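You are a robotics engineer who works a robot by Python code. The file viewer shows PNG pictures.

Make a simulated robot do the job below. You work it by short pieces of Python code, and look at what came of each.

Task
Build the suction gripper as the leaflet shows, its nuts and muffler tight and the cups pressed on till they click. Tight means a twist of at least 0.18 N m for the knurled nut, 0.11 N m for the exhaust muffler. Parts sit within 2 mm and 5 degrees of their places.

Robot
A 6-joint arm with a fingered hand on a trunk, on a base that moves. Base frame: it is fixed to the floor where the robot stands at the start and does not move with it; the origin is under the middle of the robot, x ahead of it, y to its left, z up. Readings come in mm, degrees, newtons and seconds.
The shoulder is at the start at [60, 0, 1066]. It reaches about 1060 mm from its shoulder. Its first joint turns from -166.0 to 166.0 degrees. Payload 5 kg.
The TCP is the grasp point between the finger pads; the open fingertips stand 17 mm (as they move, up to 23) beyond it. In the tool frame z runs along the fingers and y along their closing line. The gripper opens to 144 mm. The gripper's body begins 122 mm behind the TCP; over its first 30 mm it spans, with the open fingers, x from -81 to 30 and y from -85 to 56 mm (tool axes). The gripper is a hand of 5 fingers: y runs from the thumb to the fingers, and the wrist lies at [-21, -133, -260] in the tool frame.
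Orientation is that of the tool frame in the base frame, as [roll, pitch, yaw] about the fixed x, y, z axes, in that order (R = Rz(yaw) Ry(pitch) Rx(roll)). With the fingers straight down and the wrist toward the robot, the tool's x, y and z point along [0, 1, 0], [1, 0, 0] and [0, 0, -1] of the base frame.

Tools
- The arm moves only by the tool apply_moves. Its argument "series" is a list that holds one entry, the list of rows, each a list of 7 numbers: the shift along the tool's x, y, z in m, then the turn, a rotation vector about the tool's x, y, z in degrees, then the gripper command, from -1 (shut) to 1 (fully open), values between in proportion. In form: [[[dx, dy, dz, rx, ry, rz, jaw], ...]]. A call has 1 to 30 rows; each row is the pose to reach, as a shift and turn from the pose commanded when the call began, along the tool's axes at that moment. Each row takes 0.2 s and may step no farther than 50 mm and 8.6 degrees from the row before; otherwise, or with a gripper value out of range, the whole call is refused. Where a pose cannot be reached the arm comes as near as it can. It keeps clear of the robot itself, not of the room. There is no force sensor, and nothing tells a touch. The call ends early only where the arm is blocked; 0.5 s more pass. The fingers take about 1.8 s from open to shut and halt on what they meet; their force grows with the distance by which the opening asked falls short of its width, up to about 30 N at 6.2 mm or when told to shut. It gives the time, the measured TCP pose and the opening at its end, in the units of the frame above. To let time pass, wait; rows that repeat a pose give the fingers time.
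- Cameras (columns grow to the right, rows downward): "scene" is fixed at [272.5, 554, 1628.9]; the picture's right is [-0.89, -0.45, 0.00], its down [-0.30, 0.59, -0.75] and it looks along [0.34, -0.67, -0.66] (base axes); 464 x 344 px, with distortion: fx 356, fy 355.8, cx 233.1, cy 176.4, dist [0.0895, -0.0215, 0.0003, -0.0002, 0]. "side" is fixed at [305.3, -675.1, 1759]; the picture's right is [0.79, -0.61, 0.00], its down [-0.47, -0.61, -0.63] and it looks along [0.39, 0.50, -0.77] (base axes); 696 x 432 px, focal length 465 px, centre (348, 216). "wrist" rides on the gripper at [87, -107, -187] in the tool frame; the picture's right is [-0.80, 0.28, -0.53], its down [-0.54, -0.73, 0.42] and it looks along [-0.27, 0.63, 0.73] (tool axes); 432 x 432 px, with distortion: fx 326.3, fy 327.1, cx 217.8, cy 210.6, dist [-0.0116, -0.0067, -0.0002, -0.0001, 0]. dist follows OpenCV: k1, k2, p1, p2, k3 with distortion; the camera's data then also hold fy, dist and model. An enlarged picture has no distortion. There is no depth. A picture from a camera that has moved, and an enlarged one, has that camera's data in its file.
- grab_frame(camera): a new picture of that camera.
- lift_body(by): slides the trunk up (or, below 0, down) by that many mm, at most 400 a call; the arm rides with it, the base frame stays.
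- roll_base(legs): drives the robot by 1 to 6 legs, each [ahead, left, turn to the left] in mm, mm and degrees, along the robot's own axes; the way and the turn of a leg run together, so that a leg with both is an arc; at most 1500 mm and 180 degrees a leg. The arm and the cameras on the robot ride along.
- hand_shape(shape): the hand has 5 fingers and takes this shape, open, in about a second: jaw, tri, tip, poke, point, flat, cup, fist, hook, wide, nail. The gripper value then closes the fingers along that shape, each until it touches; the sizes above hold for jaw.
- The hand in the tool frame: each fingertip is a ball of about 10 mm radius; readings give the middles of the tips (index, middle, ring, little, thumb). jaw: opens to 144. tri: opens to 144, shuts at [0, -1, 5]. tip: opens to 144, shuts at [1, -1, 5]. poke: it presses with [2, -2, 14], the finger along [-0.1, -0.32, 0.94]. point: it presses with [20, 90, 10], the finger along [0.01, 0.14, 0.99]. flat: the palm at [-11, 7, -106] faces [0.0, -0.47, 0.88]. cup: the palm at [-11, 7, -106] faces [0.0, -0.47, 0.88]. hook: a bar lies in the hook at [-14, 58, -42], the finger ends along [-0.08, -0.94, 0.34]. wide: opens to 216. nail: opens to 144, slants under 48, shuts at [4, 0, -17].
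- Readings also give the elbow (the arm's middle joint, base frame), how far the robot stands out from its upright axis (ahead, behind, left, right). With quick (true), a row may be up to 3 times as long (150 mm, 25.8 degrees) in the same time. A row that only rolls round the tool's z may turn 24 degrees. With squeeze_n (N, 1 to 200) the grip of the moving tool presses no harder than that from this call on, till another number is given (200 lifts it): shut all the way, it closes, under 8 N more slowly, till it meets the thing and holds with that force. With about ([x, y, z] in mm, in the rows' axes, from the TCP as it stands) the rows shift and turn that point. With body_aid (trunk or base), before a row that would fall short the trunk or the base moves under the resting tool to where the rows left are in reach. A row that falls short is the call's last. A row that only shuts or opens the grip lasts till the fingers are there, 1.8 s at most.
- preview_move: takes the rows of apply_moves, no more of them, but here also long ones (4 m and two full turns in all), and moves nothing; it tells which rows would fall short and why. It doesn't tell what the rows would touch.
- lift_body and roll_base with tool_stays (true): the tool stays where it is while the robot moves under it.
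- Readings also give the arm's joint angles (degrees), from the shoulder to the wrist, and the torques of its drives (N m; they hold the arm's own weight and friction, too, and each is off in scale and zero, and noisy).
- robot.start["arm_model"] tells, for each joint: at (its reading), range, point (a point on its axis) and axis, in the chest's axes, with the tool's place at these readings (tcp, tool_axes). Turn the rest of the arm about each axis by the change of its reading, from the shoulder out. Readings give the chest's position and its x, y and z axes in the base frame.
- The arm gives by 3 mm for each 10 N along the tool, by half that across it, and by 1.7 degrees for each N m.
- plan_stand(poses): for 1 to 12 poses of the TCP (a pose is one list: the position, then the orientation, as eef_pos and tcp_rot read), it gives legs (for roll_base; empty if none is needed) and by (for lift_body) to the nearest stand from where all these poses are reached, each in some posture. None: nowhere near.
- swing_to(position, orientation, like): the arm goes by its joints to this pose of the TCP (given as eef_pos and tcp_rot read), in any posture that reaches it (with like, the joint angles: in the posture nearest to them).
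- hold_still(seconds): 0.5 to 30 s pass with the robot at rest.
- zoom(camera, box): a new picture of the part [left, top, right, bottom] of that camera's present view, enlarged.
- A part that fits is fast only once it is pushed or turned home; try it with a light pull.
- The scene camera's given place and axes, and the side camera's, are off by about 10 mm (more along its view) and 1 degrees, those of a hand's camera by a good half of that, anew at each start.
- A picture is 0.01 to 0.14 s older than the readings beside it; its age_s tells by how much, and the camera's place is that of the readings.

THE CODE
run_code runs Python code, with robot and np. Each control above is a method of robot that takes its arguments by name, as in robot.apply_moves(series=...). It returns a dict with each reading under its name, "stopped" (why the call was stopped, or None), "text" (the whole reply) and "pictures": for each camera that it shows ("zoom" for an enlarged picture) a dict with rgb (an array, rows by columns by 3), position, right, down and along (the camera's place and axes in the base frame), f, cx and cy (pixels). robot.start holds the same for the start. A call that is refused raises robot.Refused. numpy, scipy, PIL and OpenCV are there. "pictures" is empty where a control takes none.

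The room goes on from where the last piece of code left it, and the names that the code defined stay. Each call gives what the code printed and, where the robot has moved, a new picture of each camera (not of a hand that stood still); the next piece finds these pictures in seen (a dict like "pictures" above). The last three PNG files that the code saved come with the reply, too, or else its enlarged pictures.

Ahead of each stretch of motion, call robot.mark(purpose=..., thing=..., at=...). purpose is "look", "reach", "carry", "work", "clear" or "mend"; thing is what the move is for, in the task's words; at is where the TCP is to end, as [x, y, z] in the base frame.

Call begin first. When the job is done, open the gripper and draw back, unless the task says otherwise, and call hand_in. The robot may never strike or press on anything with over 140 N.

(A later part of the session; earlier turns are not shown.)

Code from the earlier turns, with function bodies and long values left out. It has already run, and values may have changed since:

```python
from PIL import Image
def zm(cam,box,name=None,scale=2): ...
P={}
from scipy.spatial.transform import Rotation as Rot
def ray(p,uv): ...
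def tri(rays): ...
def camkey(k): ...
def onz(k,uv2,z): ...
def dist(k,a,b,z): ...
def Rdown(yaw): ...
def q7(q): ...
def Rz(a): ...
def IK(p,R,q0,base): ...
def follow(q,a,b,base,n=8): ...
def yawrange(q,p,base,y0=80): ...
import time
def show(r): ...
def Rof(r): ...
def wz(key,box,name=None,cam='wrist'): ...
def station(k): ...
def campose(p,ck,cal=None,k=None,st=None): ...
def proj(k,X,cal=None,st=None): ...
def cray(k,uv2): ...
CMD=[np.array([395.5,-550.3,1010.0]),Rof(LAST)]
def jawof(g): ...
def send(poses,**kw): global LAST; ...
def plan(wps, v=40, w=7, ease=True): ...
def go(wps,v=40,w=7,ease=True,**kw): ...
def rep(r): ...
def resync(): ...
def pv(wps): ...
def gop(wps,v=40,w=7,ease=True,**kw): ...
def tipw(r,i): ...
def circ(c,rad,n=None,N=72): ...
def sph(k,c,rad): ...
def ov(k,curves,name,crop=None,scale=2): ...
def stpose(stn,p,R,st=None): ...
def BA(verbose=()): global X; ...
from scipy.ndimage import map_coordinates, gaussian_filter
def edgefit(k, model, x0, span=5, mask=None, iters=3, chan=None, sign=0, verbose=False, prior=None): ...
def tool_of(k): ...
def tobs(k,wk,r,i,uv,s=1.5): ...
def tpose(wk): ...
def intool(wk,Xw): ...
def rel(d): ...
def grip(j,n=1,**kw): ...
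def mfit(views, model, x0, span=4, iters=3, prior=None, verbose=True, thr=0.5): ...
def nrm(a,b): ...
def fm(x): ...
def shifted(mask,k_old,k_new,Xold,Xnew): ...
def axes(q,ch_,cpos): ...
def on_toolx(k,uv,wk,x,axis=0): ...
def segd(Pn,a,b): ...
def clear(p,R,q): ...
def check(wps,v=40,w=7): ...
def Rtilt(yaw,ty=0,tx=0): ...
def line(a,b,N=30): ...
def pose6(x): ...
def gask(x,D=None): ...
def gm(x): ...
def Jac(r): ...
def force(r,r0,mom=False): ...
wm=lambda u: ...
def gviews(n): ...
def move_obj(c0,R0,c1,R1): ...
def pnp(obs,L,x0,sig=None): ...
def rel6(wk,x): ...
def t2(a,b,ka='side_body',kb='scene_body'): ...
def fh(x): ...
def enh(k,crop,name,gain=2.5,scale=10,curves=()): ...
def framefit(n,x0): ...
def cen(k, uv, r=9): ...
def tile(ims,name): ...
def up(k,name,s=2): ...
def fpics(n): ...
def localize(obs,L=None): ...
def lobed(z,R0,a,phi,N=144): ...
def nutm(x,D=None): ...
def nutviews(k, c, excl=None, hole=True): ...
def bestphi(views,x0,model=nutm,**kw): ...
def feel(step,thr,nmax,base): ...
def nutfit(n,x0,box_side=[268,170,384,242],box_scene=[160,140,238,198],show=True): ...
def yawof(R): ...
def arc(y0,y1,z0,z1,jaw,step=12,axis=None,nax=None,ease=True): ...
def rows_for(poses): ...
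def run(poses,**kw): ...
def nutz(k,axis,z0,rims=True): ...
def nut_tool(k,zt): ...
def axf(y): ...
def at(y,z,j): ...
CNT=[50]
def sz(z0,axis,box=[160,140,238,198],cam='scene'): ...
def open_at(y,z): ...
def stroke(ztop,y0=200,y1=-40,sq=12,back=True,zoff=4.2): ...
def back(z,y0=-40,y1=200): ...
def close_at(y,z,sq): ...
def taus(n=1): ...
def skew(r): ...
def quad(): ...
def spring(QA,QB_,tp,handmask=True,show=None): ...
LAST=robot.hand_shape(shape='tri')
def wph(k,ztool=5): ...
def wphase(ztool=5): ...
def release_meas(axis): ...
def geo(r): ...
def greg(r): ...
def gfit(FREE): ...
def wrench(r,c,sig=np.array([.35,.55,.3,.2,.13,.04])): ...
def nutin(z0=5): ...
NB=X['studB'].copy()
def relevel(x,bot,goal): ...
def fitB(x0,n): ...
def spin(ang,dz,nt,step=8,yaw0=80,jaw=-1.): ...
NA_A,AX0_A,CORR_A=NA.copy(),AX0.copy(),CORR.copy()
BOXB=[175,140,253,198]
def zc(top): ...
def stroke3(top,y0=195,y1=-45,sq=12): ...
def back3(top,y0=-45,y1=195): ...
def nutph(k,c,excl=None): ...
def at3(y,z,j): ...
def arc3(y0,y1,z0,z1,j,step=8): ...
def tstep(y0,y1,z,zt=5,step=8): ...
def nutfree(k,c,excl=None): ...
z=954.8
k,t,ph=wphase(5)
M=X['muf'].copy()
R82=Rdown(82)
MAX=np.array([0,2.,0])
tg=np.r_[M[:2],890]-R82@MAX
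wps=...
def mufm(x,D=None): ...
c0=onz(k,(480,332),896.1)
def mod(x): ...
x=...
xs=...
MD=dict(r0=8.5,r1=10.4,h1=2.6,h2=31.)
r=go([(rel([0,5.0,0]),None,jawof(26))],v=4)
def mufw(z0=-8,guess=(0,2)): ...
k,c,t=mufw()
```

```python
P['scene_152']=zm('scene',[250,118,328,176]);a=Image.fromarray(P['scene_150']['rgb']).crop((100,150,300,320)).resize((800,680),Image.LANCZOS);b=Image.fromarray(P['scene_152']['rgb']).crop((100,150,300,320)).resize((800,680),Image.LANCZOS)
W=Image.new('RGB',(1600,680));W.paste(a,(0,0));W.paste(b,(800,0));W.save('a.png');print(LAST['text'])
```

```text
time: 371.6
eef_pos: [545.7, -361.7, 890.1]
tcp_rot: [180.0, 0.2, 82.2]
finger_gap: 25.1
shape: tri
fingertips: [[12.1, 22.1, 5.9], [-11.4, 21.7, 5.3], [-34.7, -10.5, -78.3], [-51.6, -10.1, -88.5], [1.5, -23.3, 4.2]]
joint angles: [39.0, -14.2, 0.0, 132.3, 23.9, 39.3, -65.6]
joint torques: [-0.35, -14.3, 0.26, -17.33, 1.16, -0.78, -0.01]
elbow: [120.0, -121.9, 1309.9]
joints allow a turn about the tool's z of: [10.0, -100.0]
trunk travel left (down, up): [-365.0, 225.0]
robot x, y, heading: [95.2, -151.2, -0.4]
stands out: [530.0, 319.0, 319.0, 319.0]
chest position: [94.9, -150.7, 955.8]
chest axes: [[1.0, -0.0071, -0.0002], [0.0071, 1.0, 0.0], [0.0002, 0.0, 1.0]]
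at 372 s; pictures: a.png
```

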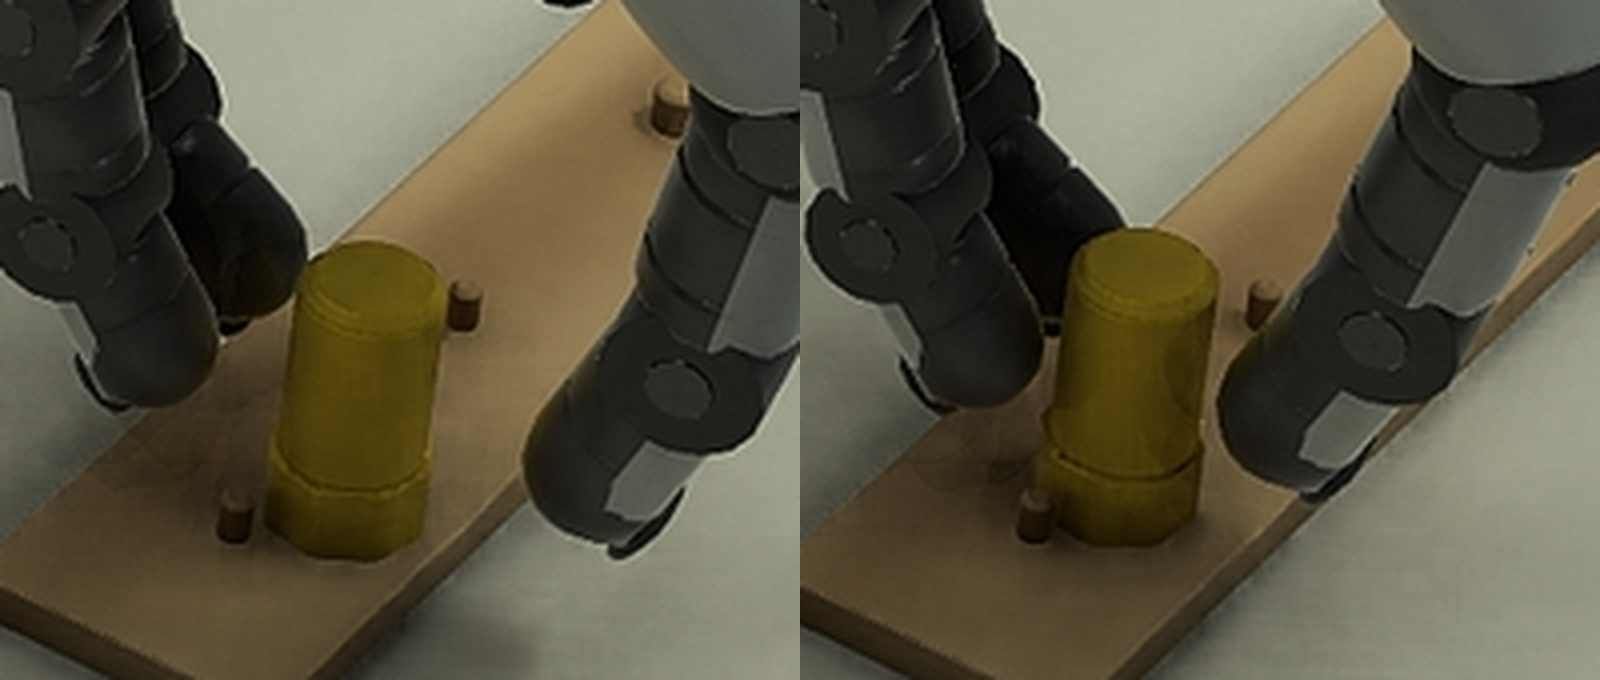

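```python
r=grip(-1.,2,squeeze_n=7);time.sleep(.8);print(r['fingertips'])
k,c,t=mufw();print(c,t);ov(k,mufm([*c,0,0]),'a.png');P['scene_153']=zm('scene',[250,118,328,176],'b.png')
```

```text
t 372.9 pos [545.9, -361.8, 890.2] rot [180.0, 0.2, 82.2] gap 14.4 err [-1.36 -1.76  0.2 ] [-0.2   0.03  0.2 ] tips [12.1, 15.9, 6.7] [-0.6, -16.8, 4.0] stop None
    q [39.0, -14.2, 0.0, 132.2, 23.9, 39.3, -65.6] tau [-0.37, -14.33, 0.34, -17.49, 1.17, -0.72, 0.01] chest [94.9, -150.7, 955.8]
[[12.1, 15.9, 6.7], [-11.3, 15.0, 4.9], [-35.2, -10.0, -83.0], [-51.1, -10.8, -92.6], [-0.6, -16.8, 4.0]]
[ 550.05 -361.68  896.14] [-0.52  4.06 -8.  ]
at 373 s; pictures: scene, wrist, side, a.png, b.png
```

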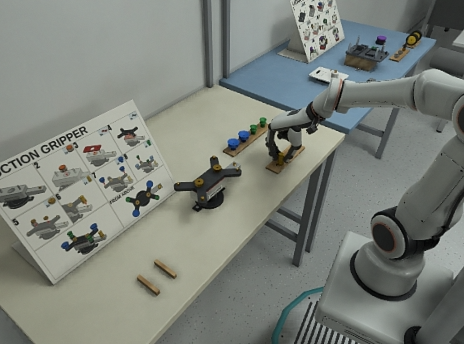

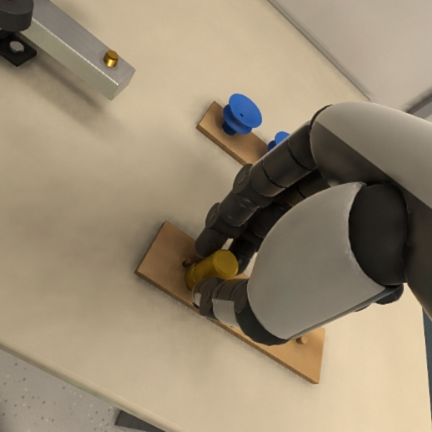

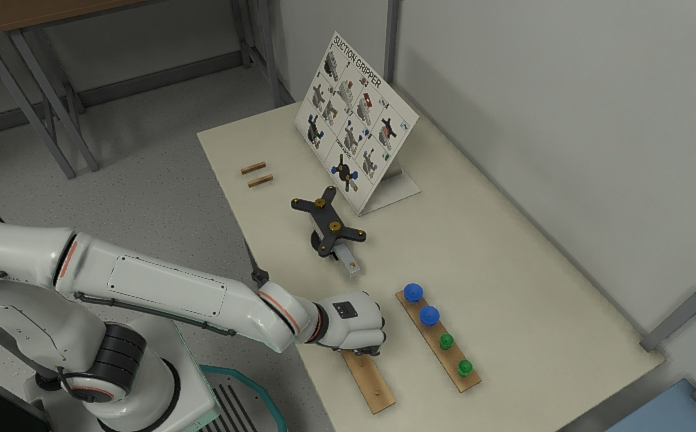

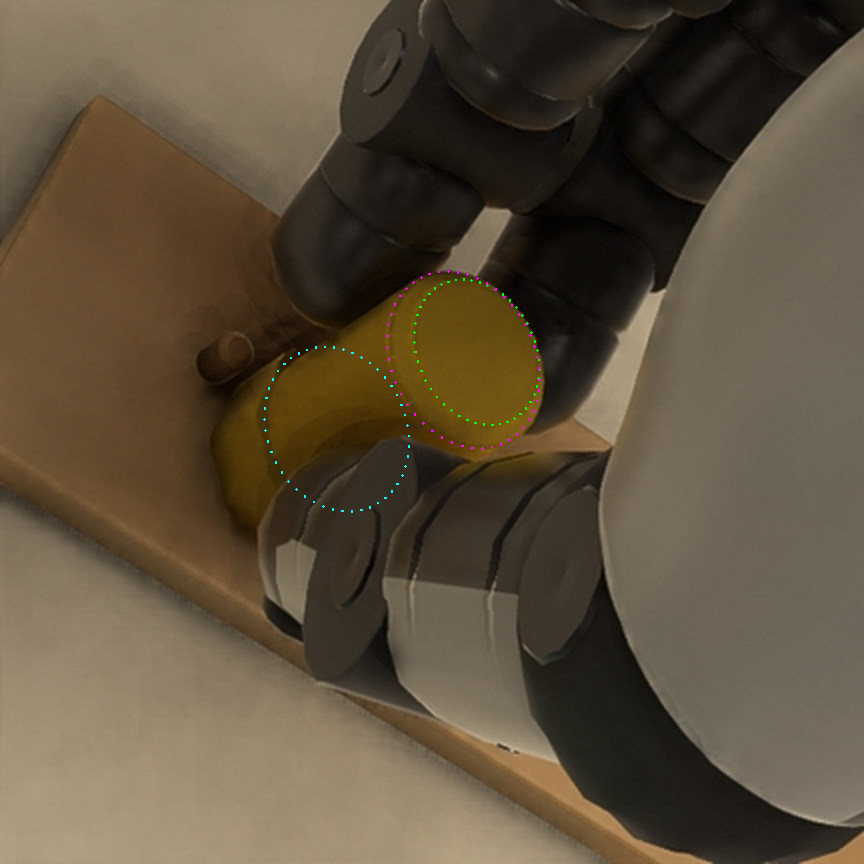

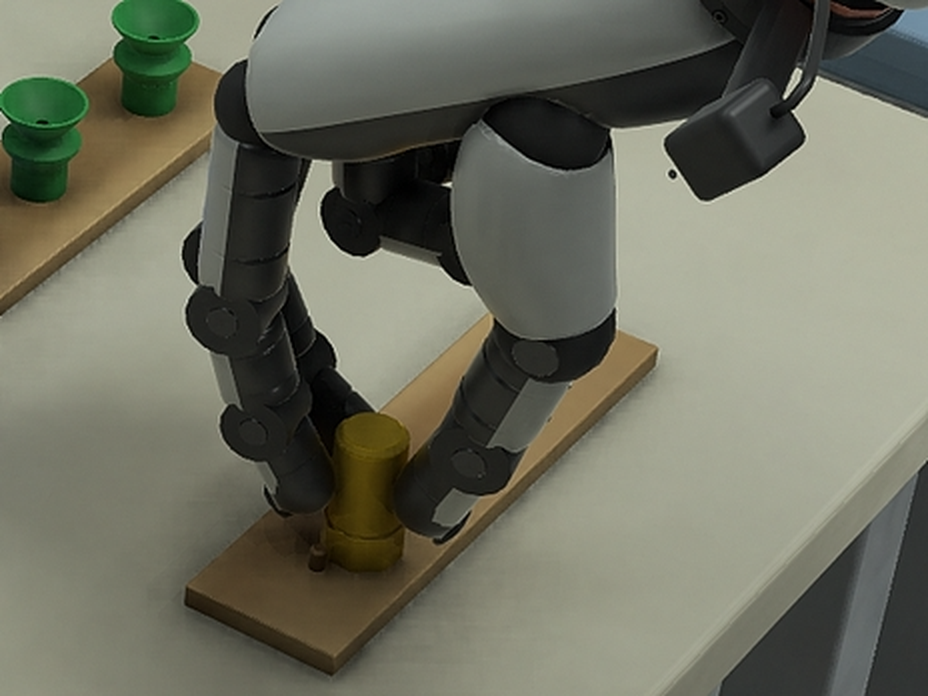

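```python
r=grip(-1.,1,squeeze_n=10);print(r['fingertips'])
robot.mark(purpose="carry",thing="exhaust muffler",at=[656,-231,945])
r=go([(CMD[0]+[0,0,22],None,None)],v=10);time.sleep(.8);print(r['fingertips'])
k,c,t=mufw();print(c,t);ov(k,mufm([*c,0,0]),'a.png');P['scene_154']=zm('scene',[250,118,328,176],'b.png')
```

```text
t 373.6 pos [545.9, -361.8, 890.1] rot [180.0, 0.2, 82.2] gap 12.7 err [-1.36 -1.76  0.1 ] [-0.2   0.03  0.2 ] tips [12.1, 15.9, 6.7] [-0.6, -16.8, 4.0] stop None
    q [39.0, -14.2, 0.0, 132.2, 23.9, 39.3, -65.6] tau [-0.25, -14.15, 0.24, -17.36, 1.13, -0.69, -0.05] chest [94.9, -150.7, 955.8]
[[12.1, 15.9, 6.7], [-12.2, 15.7, 5.3], [-35.2, -8.3, -91.4], [-52.5, -7.8, -99.3], [-0.6, -16.8, 4.0]]
t 375.0 pos [546.8, -361.7, 911.9] rot [180.0, 0.2, 82.2] gap 12.4 err [-0.46 -1.66 -0.1 ] [-0.2   0.03  0.2 ] tips [13.3, 14.9, 5.9] [-0.6, -16.8, 4.0] stop None
    q [38.9, -15.7, 0.0, 130.2, 20.1, 42.7, -63.1] tau [-0.14, -13.82, 0.37, -18.09, 1.32, -0.83, -0.08] chest [94.8, -150.6, 955.8]
[[13.3, 14.9, 5.9], [-13.2, 15.8, 4.8], [-35.2, -6.3, -93.1], [-51.8, -7.6, -100.0], [-0.6, -16.8, 4.0]]
[ 551.3  -361.56  918.13] [-0.73  4.85 -8.  ]
at 375 s; pictures: scene, wrist, side, a.png, b.png
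```

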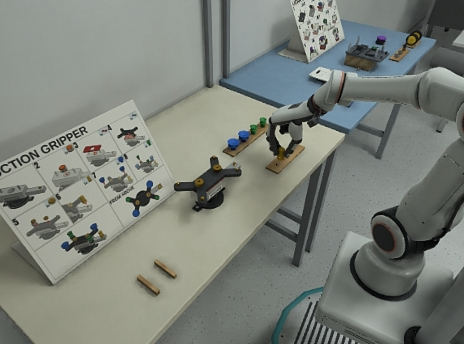

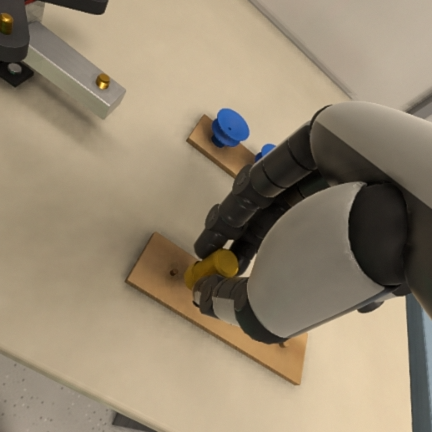

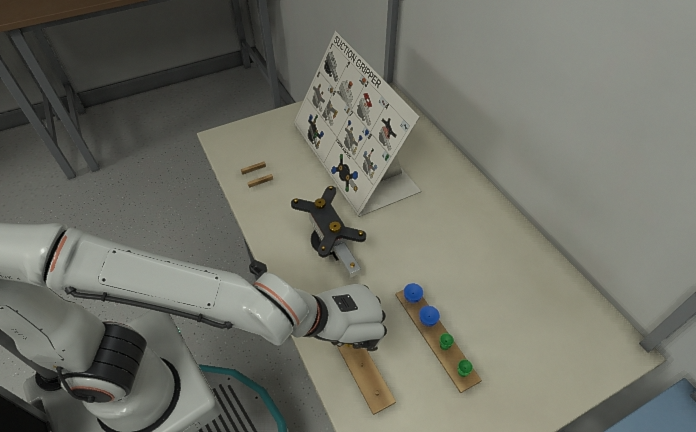

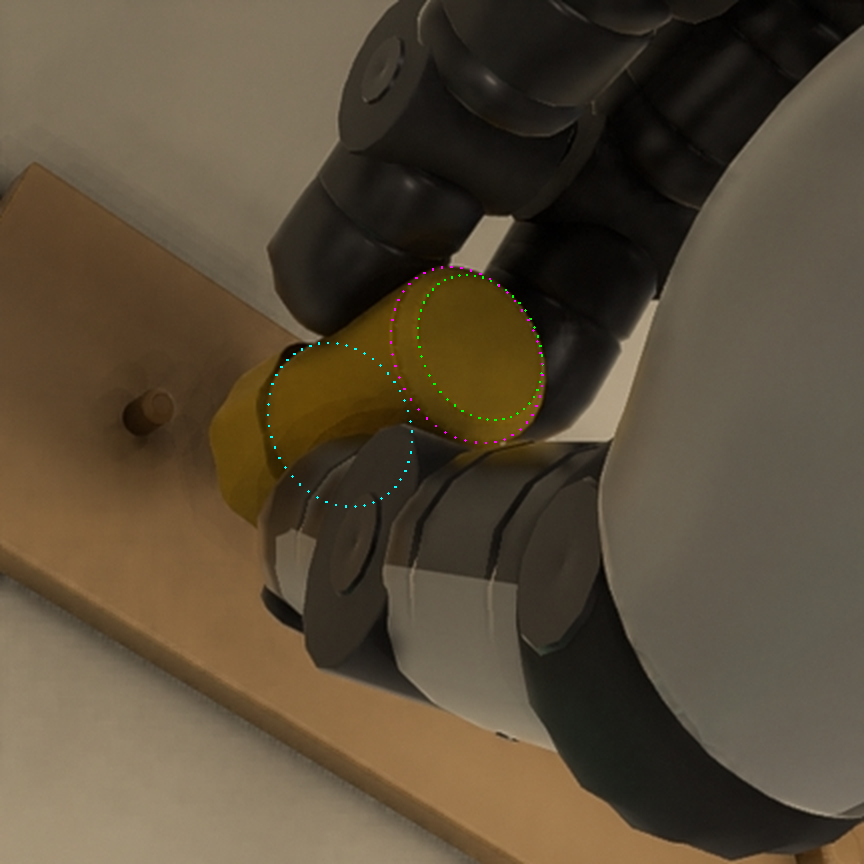

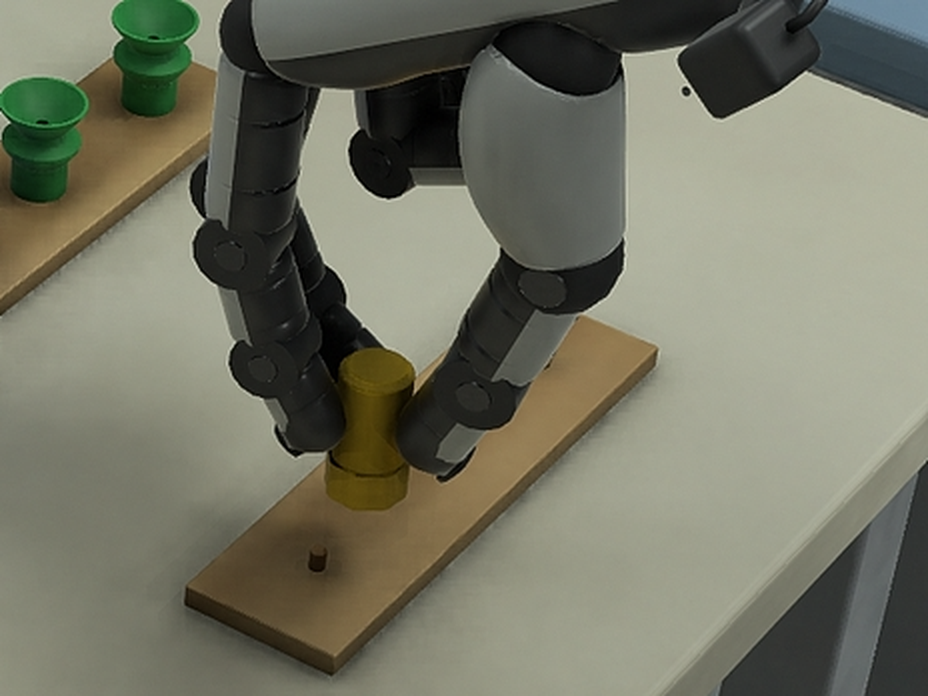

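```python
PT=X['port'].copy();MAX=np.array([-.5,4.0,0]);R80=Rdown(80)
P['scene_155']=zm('scene',[195,140,273,198]);P['side_155']=zm('side',[295,222,411,294])
hov=np.r_[PT[:2],949]-R80@MAX
r=gop([([590,-315,950],81,None),(hov+[0,0,10],80,None),(hov,80,None)],v=30);time.sleep(1);print(r['fingertips'],r["joints allow a turn about the tool's z of"])
k,c,t=mufw(guess=(0,4));print(c,t);ov(k,mufm([*c,0,0]),'a.png');kw=k
BOXP=[195,135,273,193];BOXPS=[295,215,411,287]
P['scene_156']=zm('scene',BOXP,'b.png');P['side_156']=zm('side',BOXPS,'c.png')
```

```text
t 377.8 pos [651.8, -230.0, 948.3] rot [179.8, 0.0, 80.0] gap 11.5 err [-1.82 -0.29 -0.7 ] [-0.03 -0.2   0.  ] tips [12.9, 14.6, 4.8] [-0.6, -16.8, 4.0] stop None
    q [11.4, -11.4, 0.0, 121.2, -7.7, 38.3, -13.1] tau [-0.03, -16.75, 0.38, -18.29, 0.17, -1.84, -0.05] chest [95.1, -150.4, 955.8]
[[12.9, 14.6, 4.8], [-11.9, 14.8, 4.9], [-35.2, -6.3, -93.1], [-52.7, -7.9, -100.1], [-0.6, -16.8, 4.0]] [230.0, -110.0]
[ 655.72 -230.24  955.67] [-0.36  3.85 -8.  ]
at 378 s; pictures: scene, wrist, side, a.png, b.png, c.png
```

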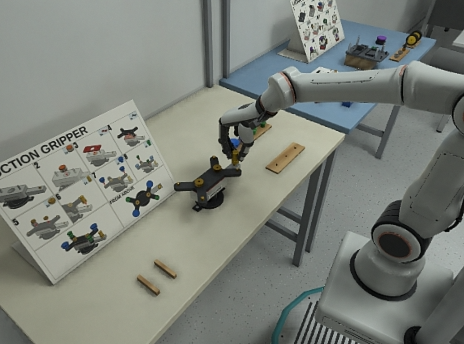

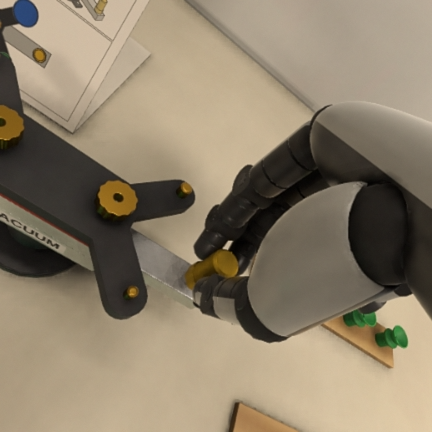

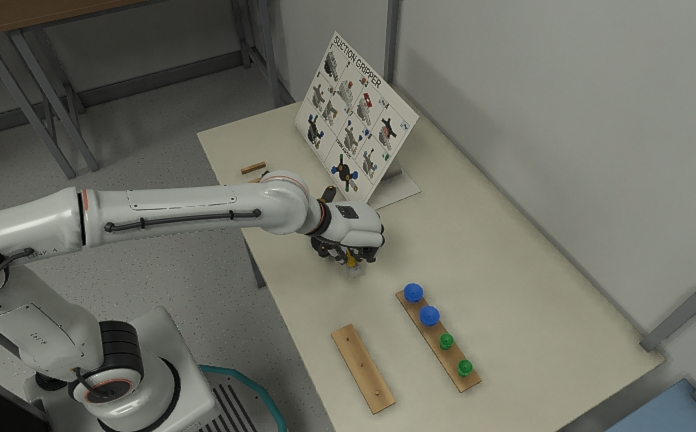

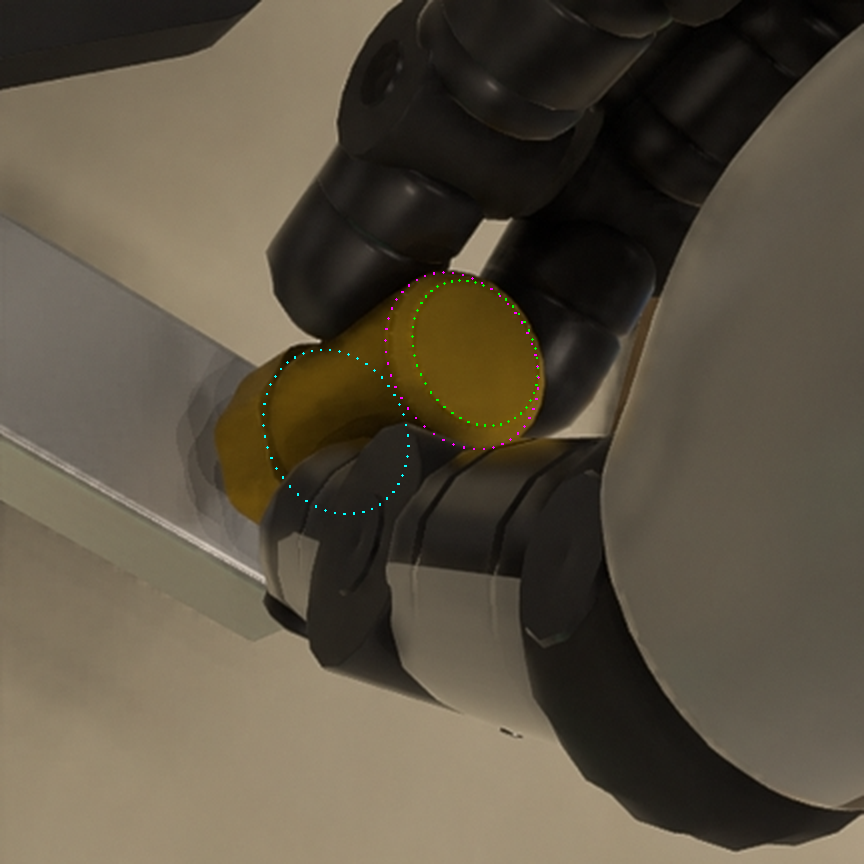

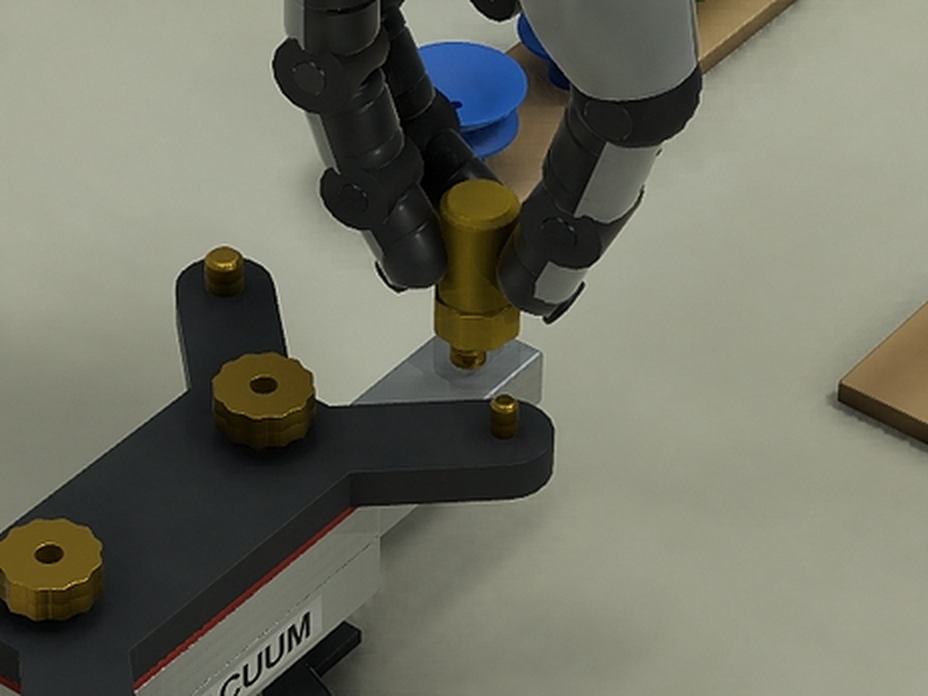

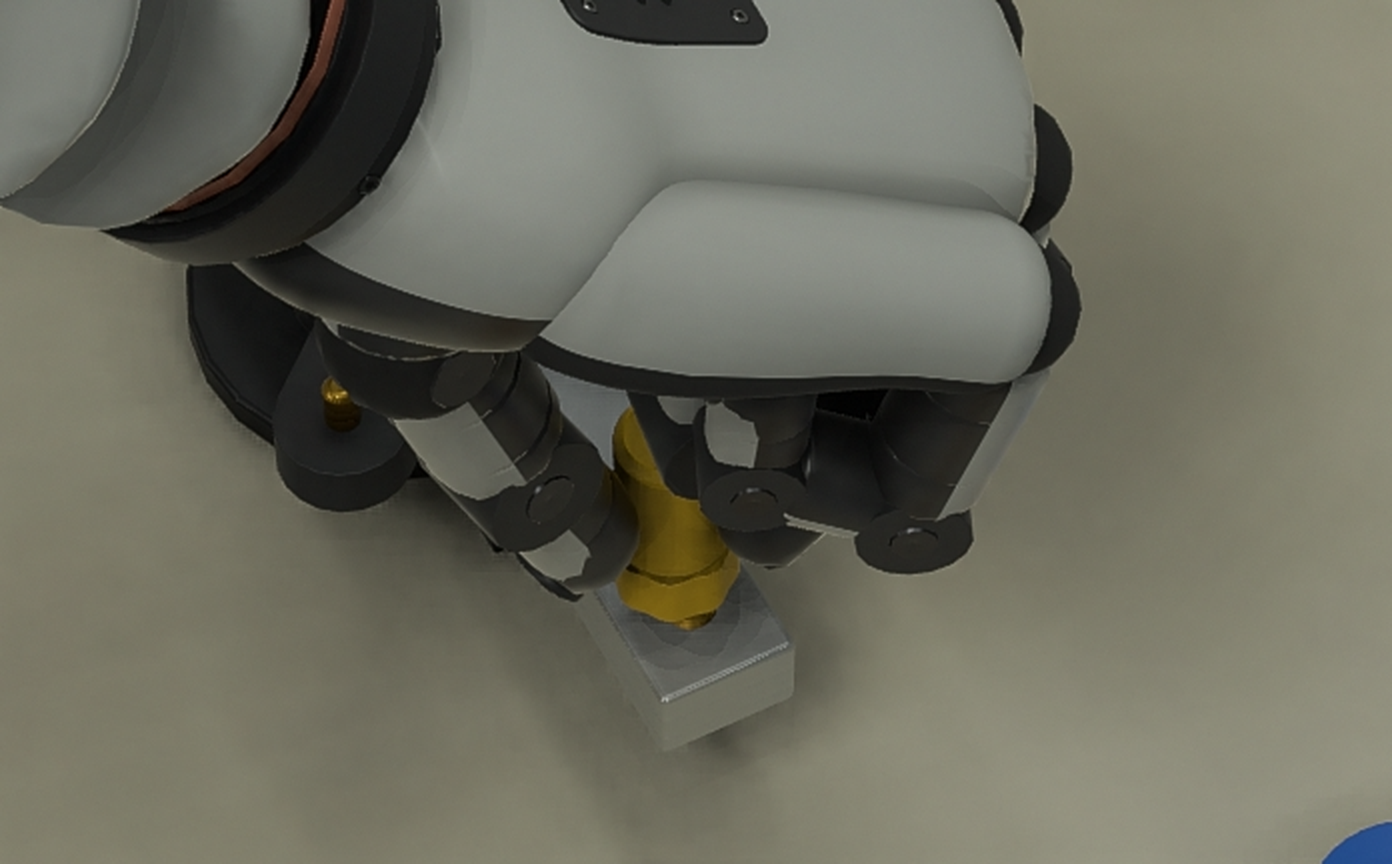

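```python
def lob8(z,R0,a,ph,N=96):
    t=np.linspace(0,2*np.pi,N,endpoint=False);rr=R0+a*np.cos(8*(t-np.radians(ph)));return np.c_[rr*np.cos(t),rr*np.sin(t),np.full(N,z)]
def camo(k): return campose(P[k],camkey(k),None,k,None)[0]
def mufm2(x,cams,D=None):
    D=D or MD;c=np.array(x[:3]);R=Rot.from_rotvec(np.radians([x[3],x[4],0])).as_matrix()
    L=[c+l@R.T for l in (circ([0,0,0],D['r0'],N=48),circ([0,0,-D['h1']],D['r1'],N=48),circ([0,0,-D['h2']],D['r1'],N=48),lob8(-D['h3'],D['R0'],D['a'],x[5]),lob8(-D['H'],D['R0'],D['a'],x[5]))]
    for k in cams:
        s=np.cross(R[:,2],c-camo(k));s/=np.linalg.norm(s);hh=np.linspace(D['h1']+1,D['h2']-1,20)[:,None]
        L+=[c+D['r1']*s-hh*R[:,2],c-D['r1']*s-hh*R[:,2]]
    return L
MD.update(h3=31.,H=41.,R0=11.3,a=.5)
k='w101_b';c0=onz(k,(497,305),896.1);print(c0)
ov(k,mufm2([*c0,0,0,0],[k]),'a.png');ov('scene_101',mufm2([545,-360.5,896.1,0,0,0],['scene_101']),'b.png',(290,400,470,600),8)
```

```text
[ 546.32 -360.62  896.1 ]
at 378 s; pictures: a.png, b.png
```

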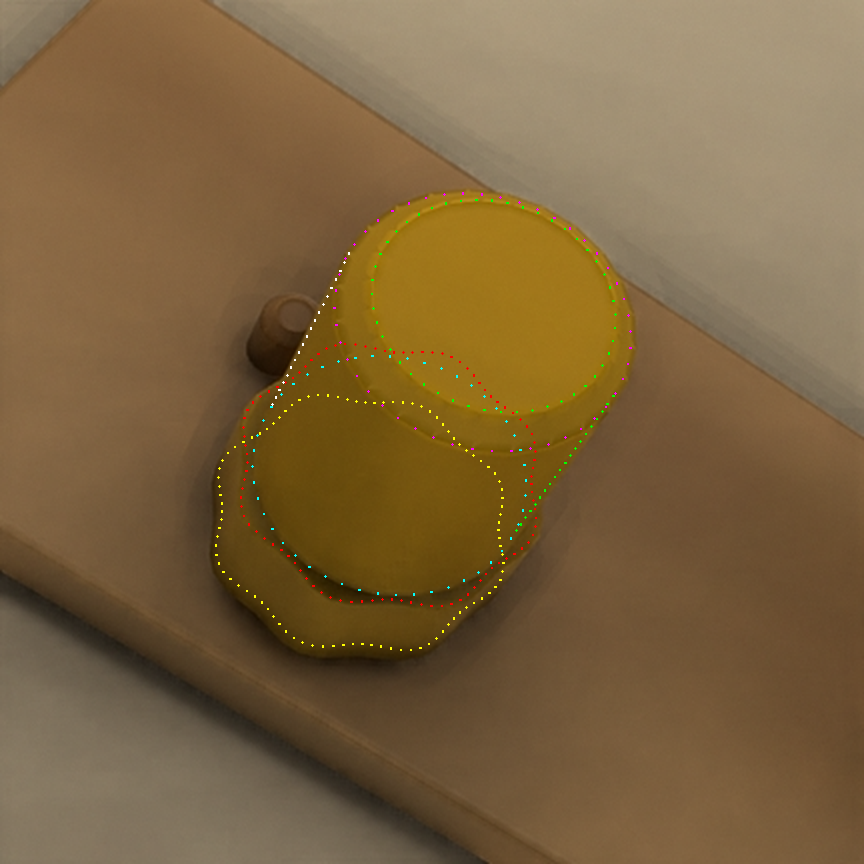

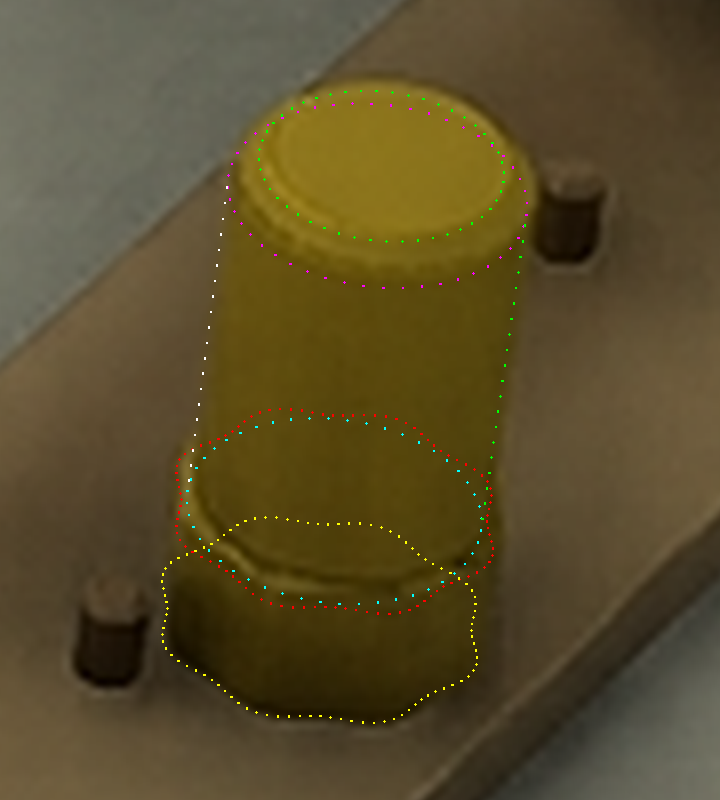

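```python
def near(k,c,h,cos=0.0):
    uc=proj(k,np.array(c)-[0,0,h])*2;dn=proj(k,np.array(c)-[0,0,h+5])*2-uc;dn/=np.linalg.norm(dn)
    return lambda u:((u-uc)@dn)>cos*np.linalg.norm(u-uc,axis=1)
def far(k,c,h,cos=0.0):
    f=near(k,c,h,-cos);return lambda u:~f(u)
def mviews(k,c,i,ok=None,off=0,lobes=True):
    ok=ok or (lambda u:np.ones(len(u),bool));A=lambda f:(lambda u:f(u)&ok(u))
    v=[(k,off+1,A(far(k,c,2.5,.1))),(k,off+2,A(near(k,c,31,.3))),(k,off+5+2*i,ok),(k,off+6+2*i,ok)]
    return v+([(k,off+4,A(near(k,c,41,.1)))] if lobes else [])
ka,kb='w101_b','scene_101'
def mod(x):
    D=dict(r0=8.5,r1=x[7],h1=x[8],h2=x[9],h3=31,H=x[10],R0=x[11],a=x[12])
    return mufm2([*x[:3],0,0,x[6]],[ka],D)+mufm2([*x[3:6],0,0,x[6]],[kb],D)
cb=np.array([544.4,-361.,896.3])
x=mfit(mviews(ka,c0,0)+[(ka,0,None),(ka,1,near(ka,c0,2.5))]+mviews(kb,cb,0,off=7),mod,[*c0,*cb,0,10.4,2.4,30.5,41,11.4,.4],span=4,thr=.12,iters=5,prior=lambda x:np.r_[(x[5]-x[10]-855.3)*10,(x[2]-896.1)*.3])
print(x);MD.update(r1=x[7],h1=x[8],h2=x[9],H=x[10],R0=x[11],a=x[12])
L=mod(x);ov(ka,L[:7],'a.png');ov(kb,L[7:],'b.png',(290,400,470,600),8)
```

```text
[('w101_b', 1, 17, 0.26), ('w101_b', 2, 18, 0.2), ('w101_b', 5, 18, 0.21), ('w101_b', 6, 19, 0.19), ('w101_b', 4, 44, 0.2), ('w101_b', 0, 44, 0.18), ('w101_b', 1, 17, 0.85), ('scene_101', 8, 23, 0.42), ('scene_101', 9, 15, 0.79), ('scene_101', 12, 19, 0.21), ('scene_101', 13, 20, 0.2), ('scene_101', 11, 36, 0.01)]
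[ 545.49 -360.59  897.26  544.57 -360.47  896.95    0.42   10.57    2.06   29.85   41.66   11.63    0.4 ]
at 378 s; pictures: a.png, b.png
```

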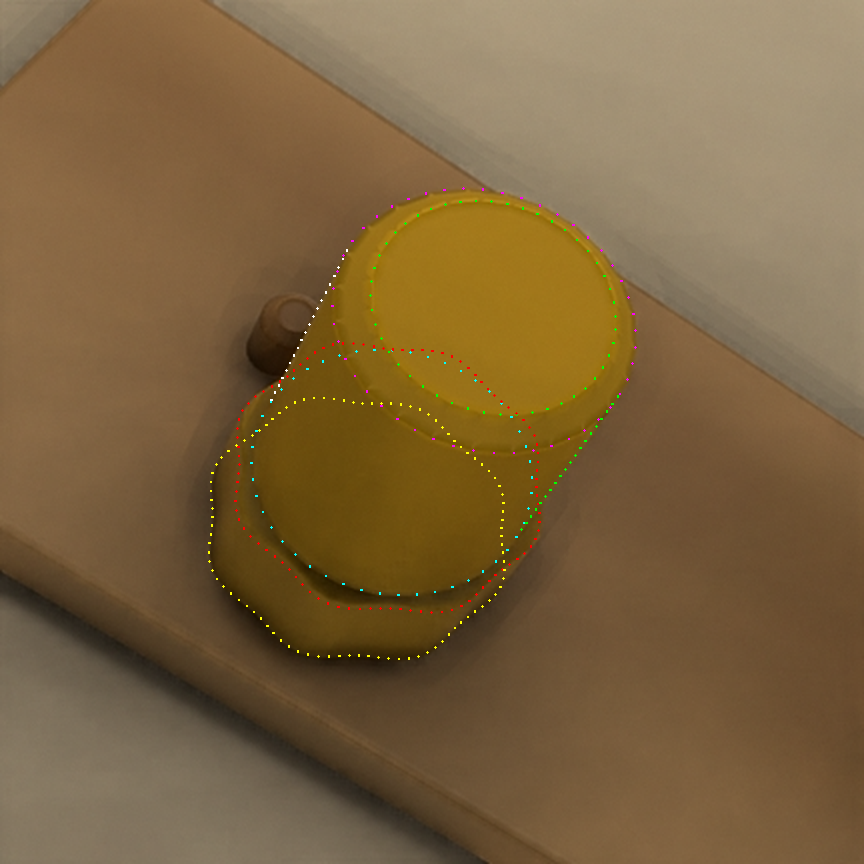

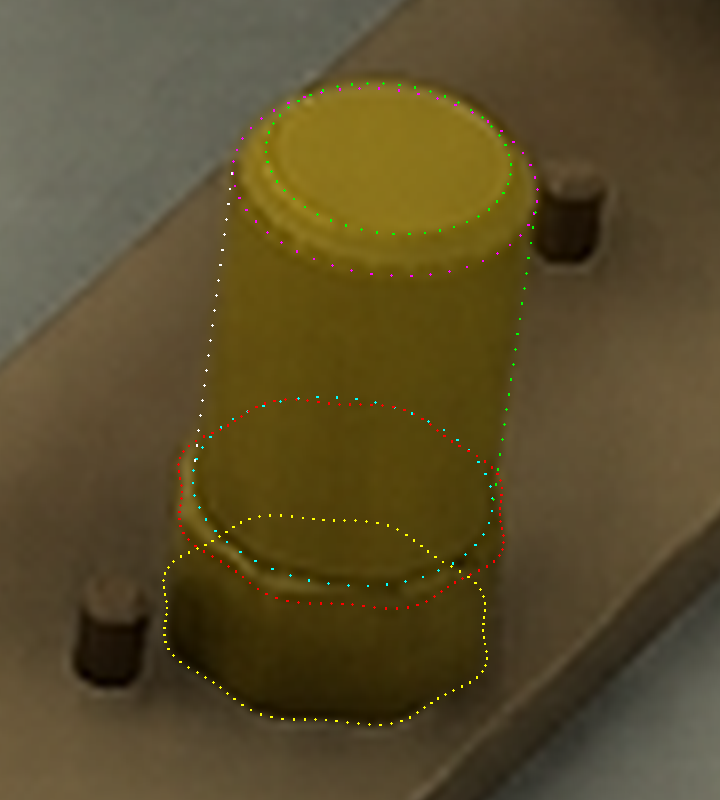

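```python
def muffit(n,x0,new=True,show=True,span=4):
    kc,ks='scene_%d'%n,'side_%d'%n
    if new: P[kc]=zm('scene',BOXP);P[ks]=zm('side',BOXPS)
    x=np.array(x0,float)
    for it in range(2):
        c=x[:3];uc=proj(kc,c)*2;us=proj(ks,c)*2;ub=proj(ks,c-[0,0,36])*2
        vs=[(kc,1,far(kc,c,2,.0)),(kc,0,near(kc,c,0,0)),(kc,2,near(kc,c,30,.3)),(kc,4,near(kc,c,41,.1)),(kc,5,lambda u:(u[:,1]<uc[1]+28)),(kc,6,lambda u:(u[:,1]<uc[1]+28)),
            (ks,1,lambda u:(u[:,0]<us[0]-30)&(u[:,1]<us[1]+25)),(ks,2,near(ks,c,30,.3)),(ks,4,near(ks,c,41,.1)),(ks,3,lambda u:(np.abs(u[:,0]-ub[0])>53))]
        if it==0:
            best=None
            for ph in range(0,45,9):
                y=mfit(vs,lambda x:mufm2(x,[kc,ks]),[*x[:5],ph],span=span,thr=.15,iters=3,verbose=False);L=mufm2(y,[kc,ks]);sc=0
                for k_ in (kc,ks):
                    g=np.linalg.norm(np.stack(np.gradient(gaussian_filter(P[k_]['rgb'].astype(float),(1,1,0)),axis=(0,1)),-1).reshape(*P[k_]['rgb'].shape[:2],-1),axis=2);u=proj(k_,L[4]);u=u[near(k_,c,41,.1)(u*2)];sc+=map_coordinates(g,[u[:,1]-.5,u[:,0]-.5],order=1).mean()
                if best is None or sc>best[0]:best=(sc,y)
            x=best[1]
        else: x=mfit(vs,lambda x:mufm2(x,[kc,ks]),x,span=2.5,thr=.15,iters=3)
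    bot=x[:3]-Rot.from_rotvec(np.radians([x[3],x[4],0])).as_matrix()[:,2]*MD['H'];print(x,'bottom',bot,'port',PT)
    if show:
        L=mufm2(x,[kc,ks]);pc=[circ(np.r_[PT[:2],901],5)];uc=proj(kc,x[:3])*2;us=proj(ks,x[:3])*2
        ov(kc,L[:5]+pc,'a.png',(uc[0]-90,uc[1]-40,uc[0]+90,uc[1]+190),6);ov(ks,L[:5]+pc,'b.png',(us[0]-90,us[1]-60,us[0]+110,us[1]+220),6)
    return x,bot
c,e=tri([cray('scene_156',(481,201)),cray('side_156',(668,440))]);print(c,e)
x,bot=muffit(156,[*c,0,0,0],new=False)
```

```text
[ 653.71 -229.63  956.54] [np.float64(0.48205447539672985), np.float64(0.48205447539682617)]
[('scene_156', 1, 24, 0.4), ('scene_156', 0, 22, 0.19), ('scene_156', 2, 15, 1.2), ('scene_156', 4, 43, 0.18), ('scene_156', 5, 4, 0.6), ('scene_156', 6, 3, 0.79), ('side_156', 1, 10, 0.41), ('side_156', 2, 12, 0.8), ('side_156', 4, 45, 0.18), ('side_156', 3, 22, 1.09)]
[ 654.34 -229.33  957.37   -0.64   -0.17   49.37] bottom [ 654.46 -229.79  915.72] port [ 657.47 -230.9   908.9 ]
at 378 s; pictures: a.png, b.png
```

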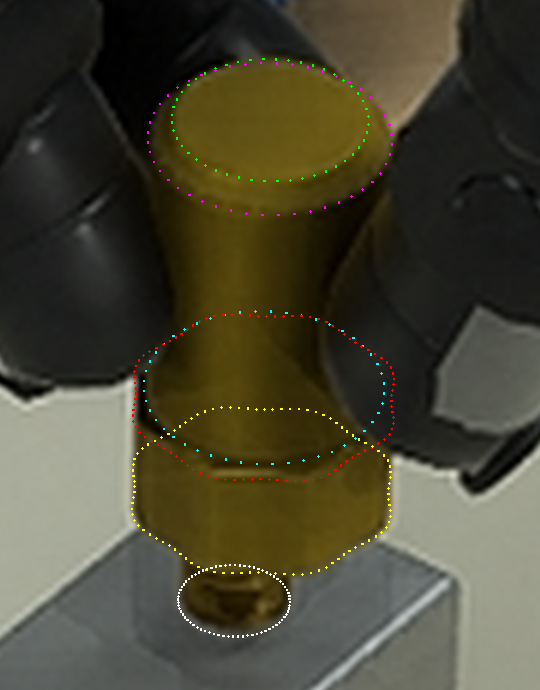

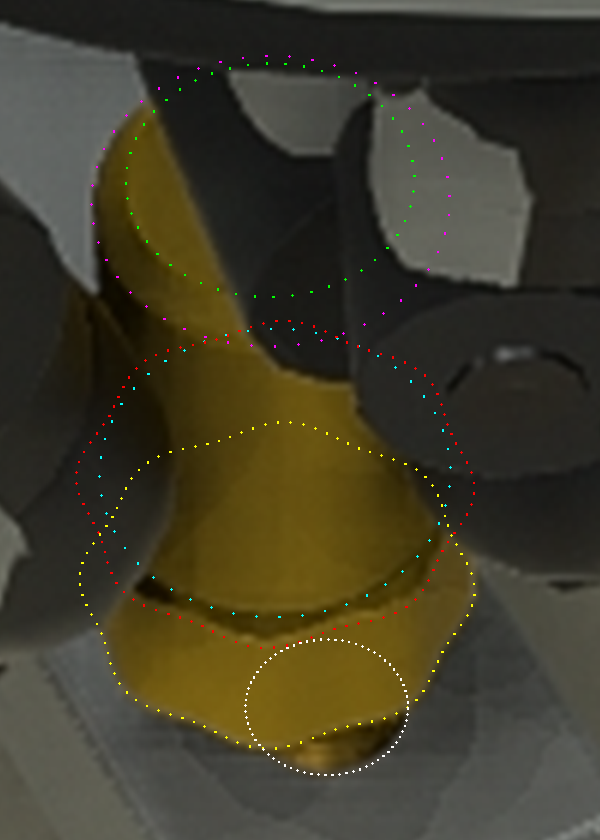

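```python
d=np.r_[PT[:2],911.2]-bot
r=go([(CMD[0]+d,None,None)],v=3);time.sleep(1)
x,bot=muffit(157,[*(x[:3]+d),*x[3:]],span=5)
```

```text
t 378.8 pos [656.3, -231.2, 943.8] rot [179.8, 0.0, 80.1] gap 11.5 err [-0.33 -0.38 -0.68] [-0.03 -0.2   0.1 ] tips [12.9, 14.6, 4.8] [-0.6, -16.8, 4.0] stop None
    q [11.5, -10.4, 0.0, 120.9, -7.3, 37.4, -13.1] tau [-0.23, -16.79, 0.44, -18.8, 0.15, -1.88, -0.02] chest [95.2, -150.5, 955.8]
[('scene_157', 1, 24, 0.4), ('scene_157', 0, 22, 0.19), ('scene_157', 2, 16, 1.2), ('scene_157', 4, 43, 0.2), ('scene_157', 5, 4, 0.7), ('scene_157', 6, 3, 0.59), ('side_157', 1, 10, 0.33), ('side_157', 2, 17, 0.8), ('side_157', 4, 46, 0.19), ('side_157', 3, 17, 0.99)]
[ 658.92 -231.    951.89   -0.63    0.08   49.8 ] bottom [ 658.86 -231.46  910.24] port [ 657.47 -230.9   908.9 ]
at 379 s; pictures: scene, wrist, side, a.png, b.png
```

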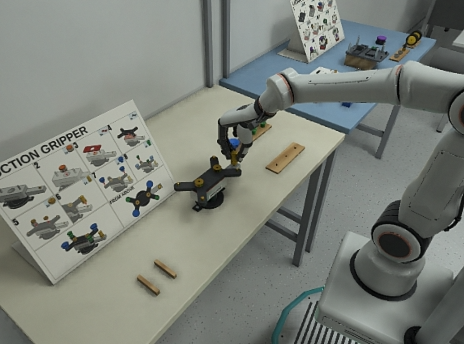

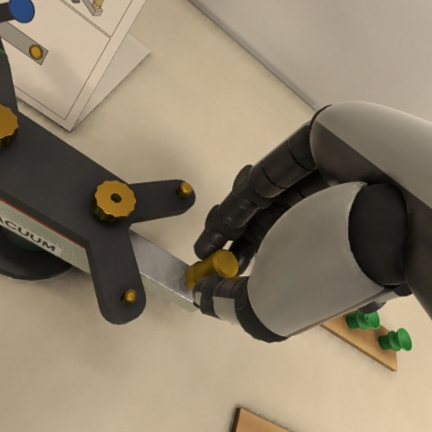

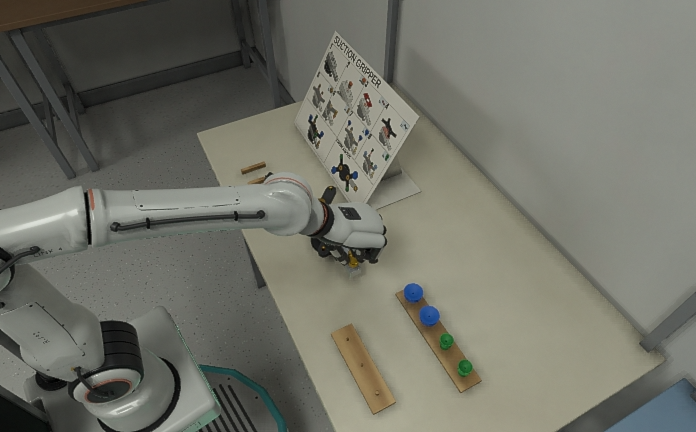

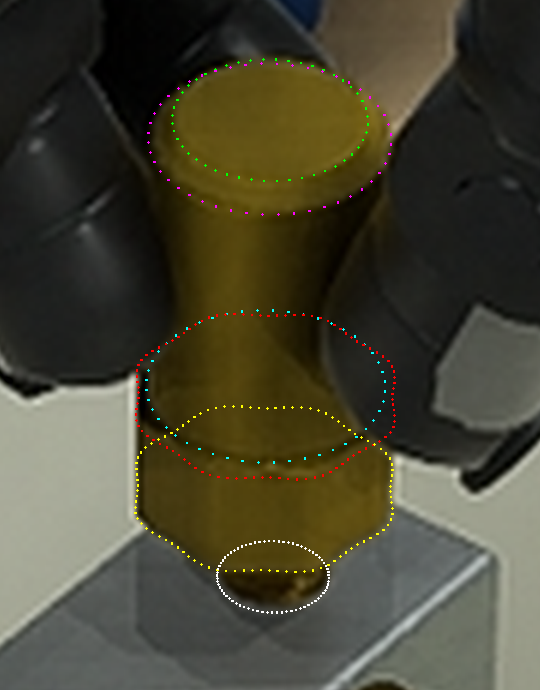

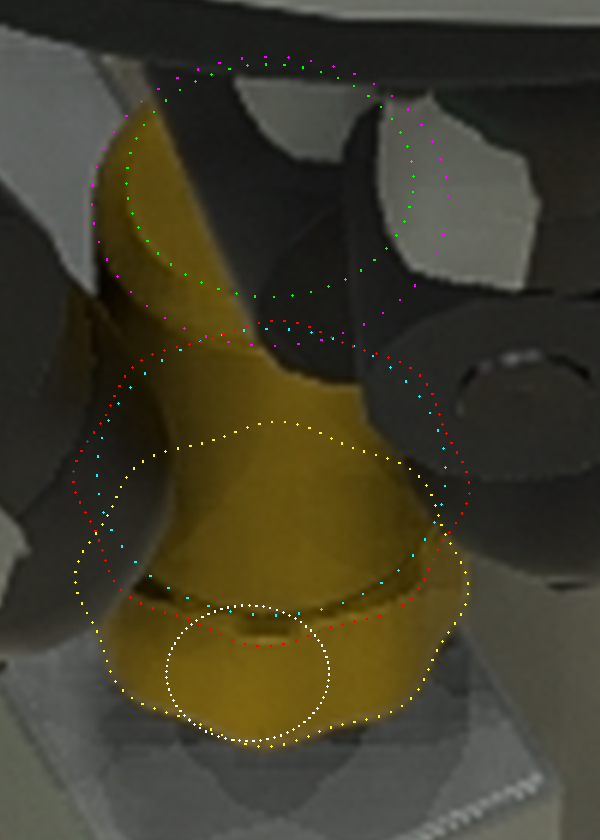

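```python
p0,R0=CMD[0].copy(),CMD[1].copy()
r=send([(p0+[-1.6,.6,0],R0,-1.),(p0+[-1.6,.6,-1.2],R0,-1.),(p0+[-1.6,.6,-2.4],R0,-1.)]);time.sleep(1);rep(r);print(wrench(r,[*PT[:2],909])[0])
x,bot=muffit(158,[657.6,-230.6,949.6,*x[3:]],span=5)
```

```text
t 379.9 pos [654.3, -231.3, 937.2] rot [179.8, 0.0, 80.0] gap 11.4 err [-0.73 -1.08 -4.88] [-0.03 -0.2   0.  ] tips [13.0, 14.6, 6.1] [0.0, -16.7, 4.7] stop None
    q [11.5, -10.6, 0.0, 121.7, -7.2, 36.7, -12.8] tau [-0.69, -17.12, 0.24, -18.76, 0.53, -1.56, -0.05] chest [95.4, -150.6, 955.8]
[ 1.67 -1.39 -1.51 -0.07]
[('scene_158', 1, 21, 0.41), ('scene_158', 0, 21, 0.37), ('scene_158', 2, 15, 0.82), ('scene_158', 4, 42, 0.19), ('scene_158', 5, 5, 0.8), ('scene_158', 6, 4, 0.5), ('side_158', 1, 10, 0.31), ('side_158', 2, 15, 0.8), ('side_158', 4, 45, 0.19), ('side_158', 3, 22, 0.96)]
[ 657.13 -230.28  948.     -0.78   -0.22    3.55] bottom [ 657.29 -230.85  906.35] port [ 657.47 -230.9   908.9 ]
at 380 s; pictures: scene, wrist, side, a.png, b.png
```

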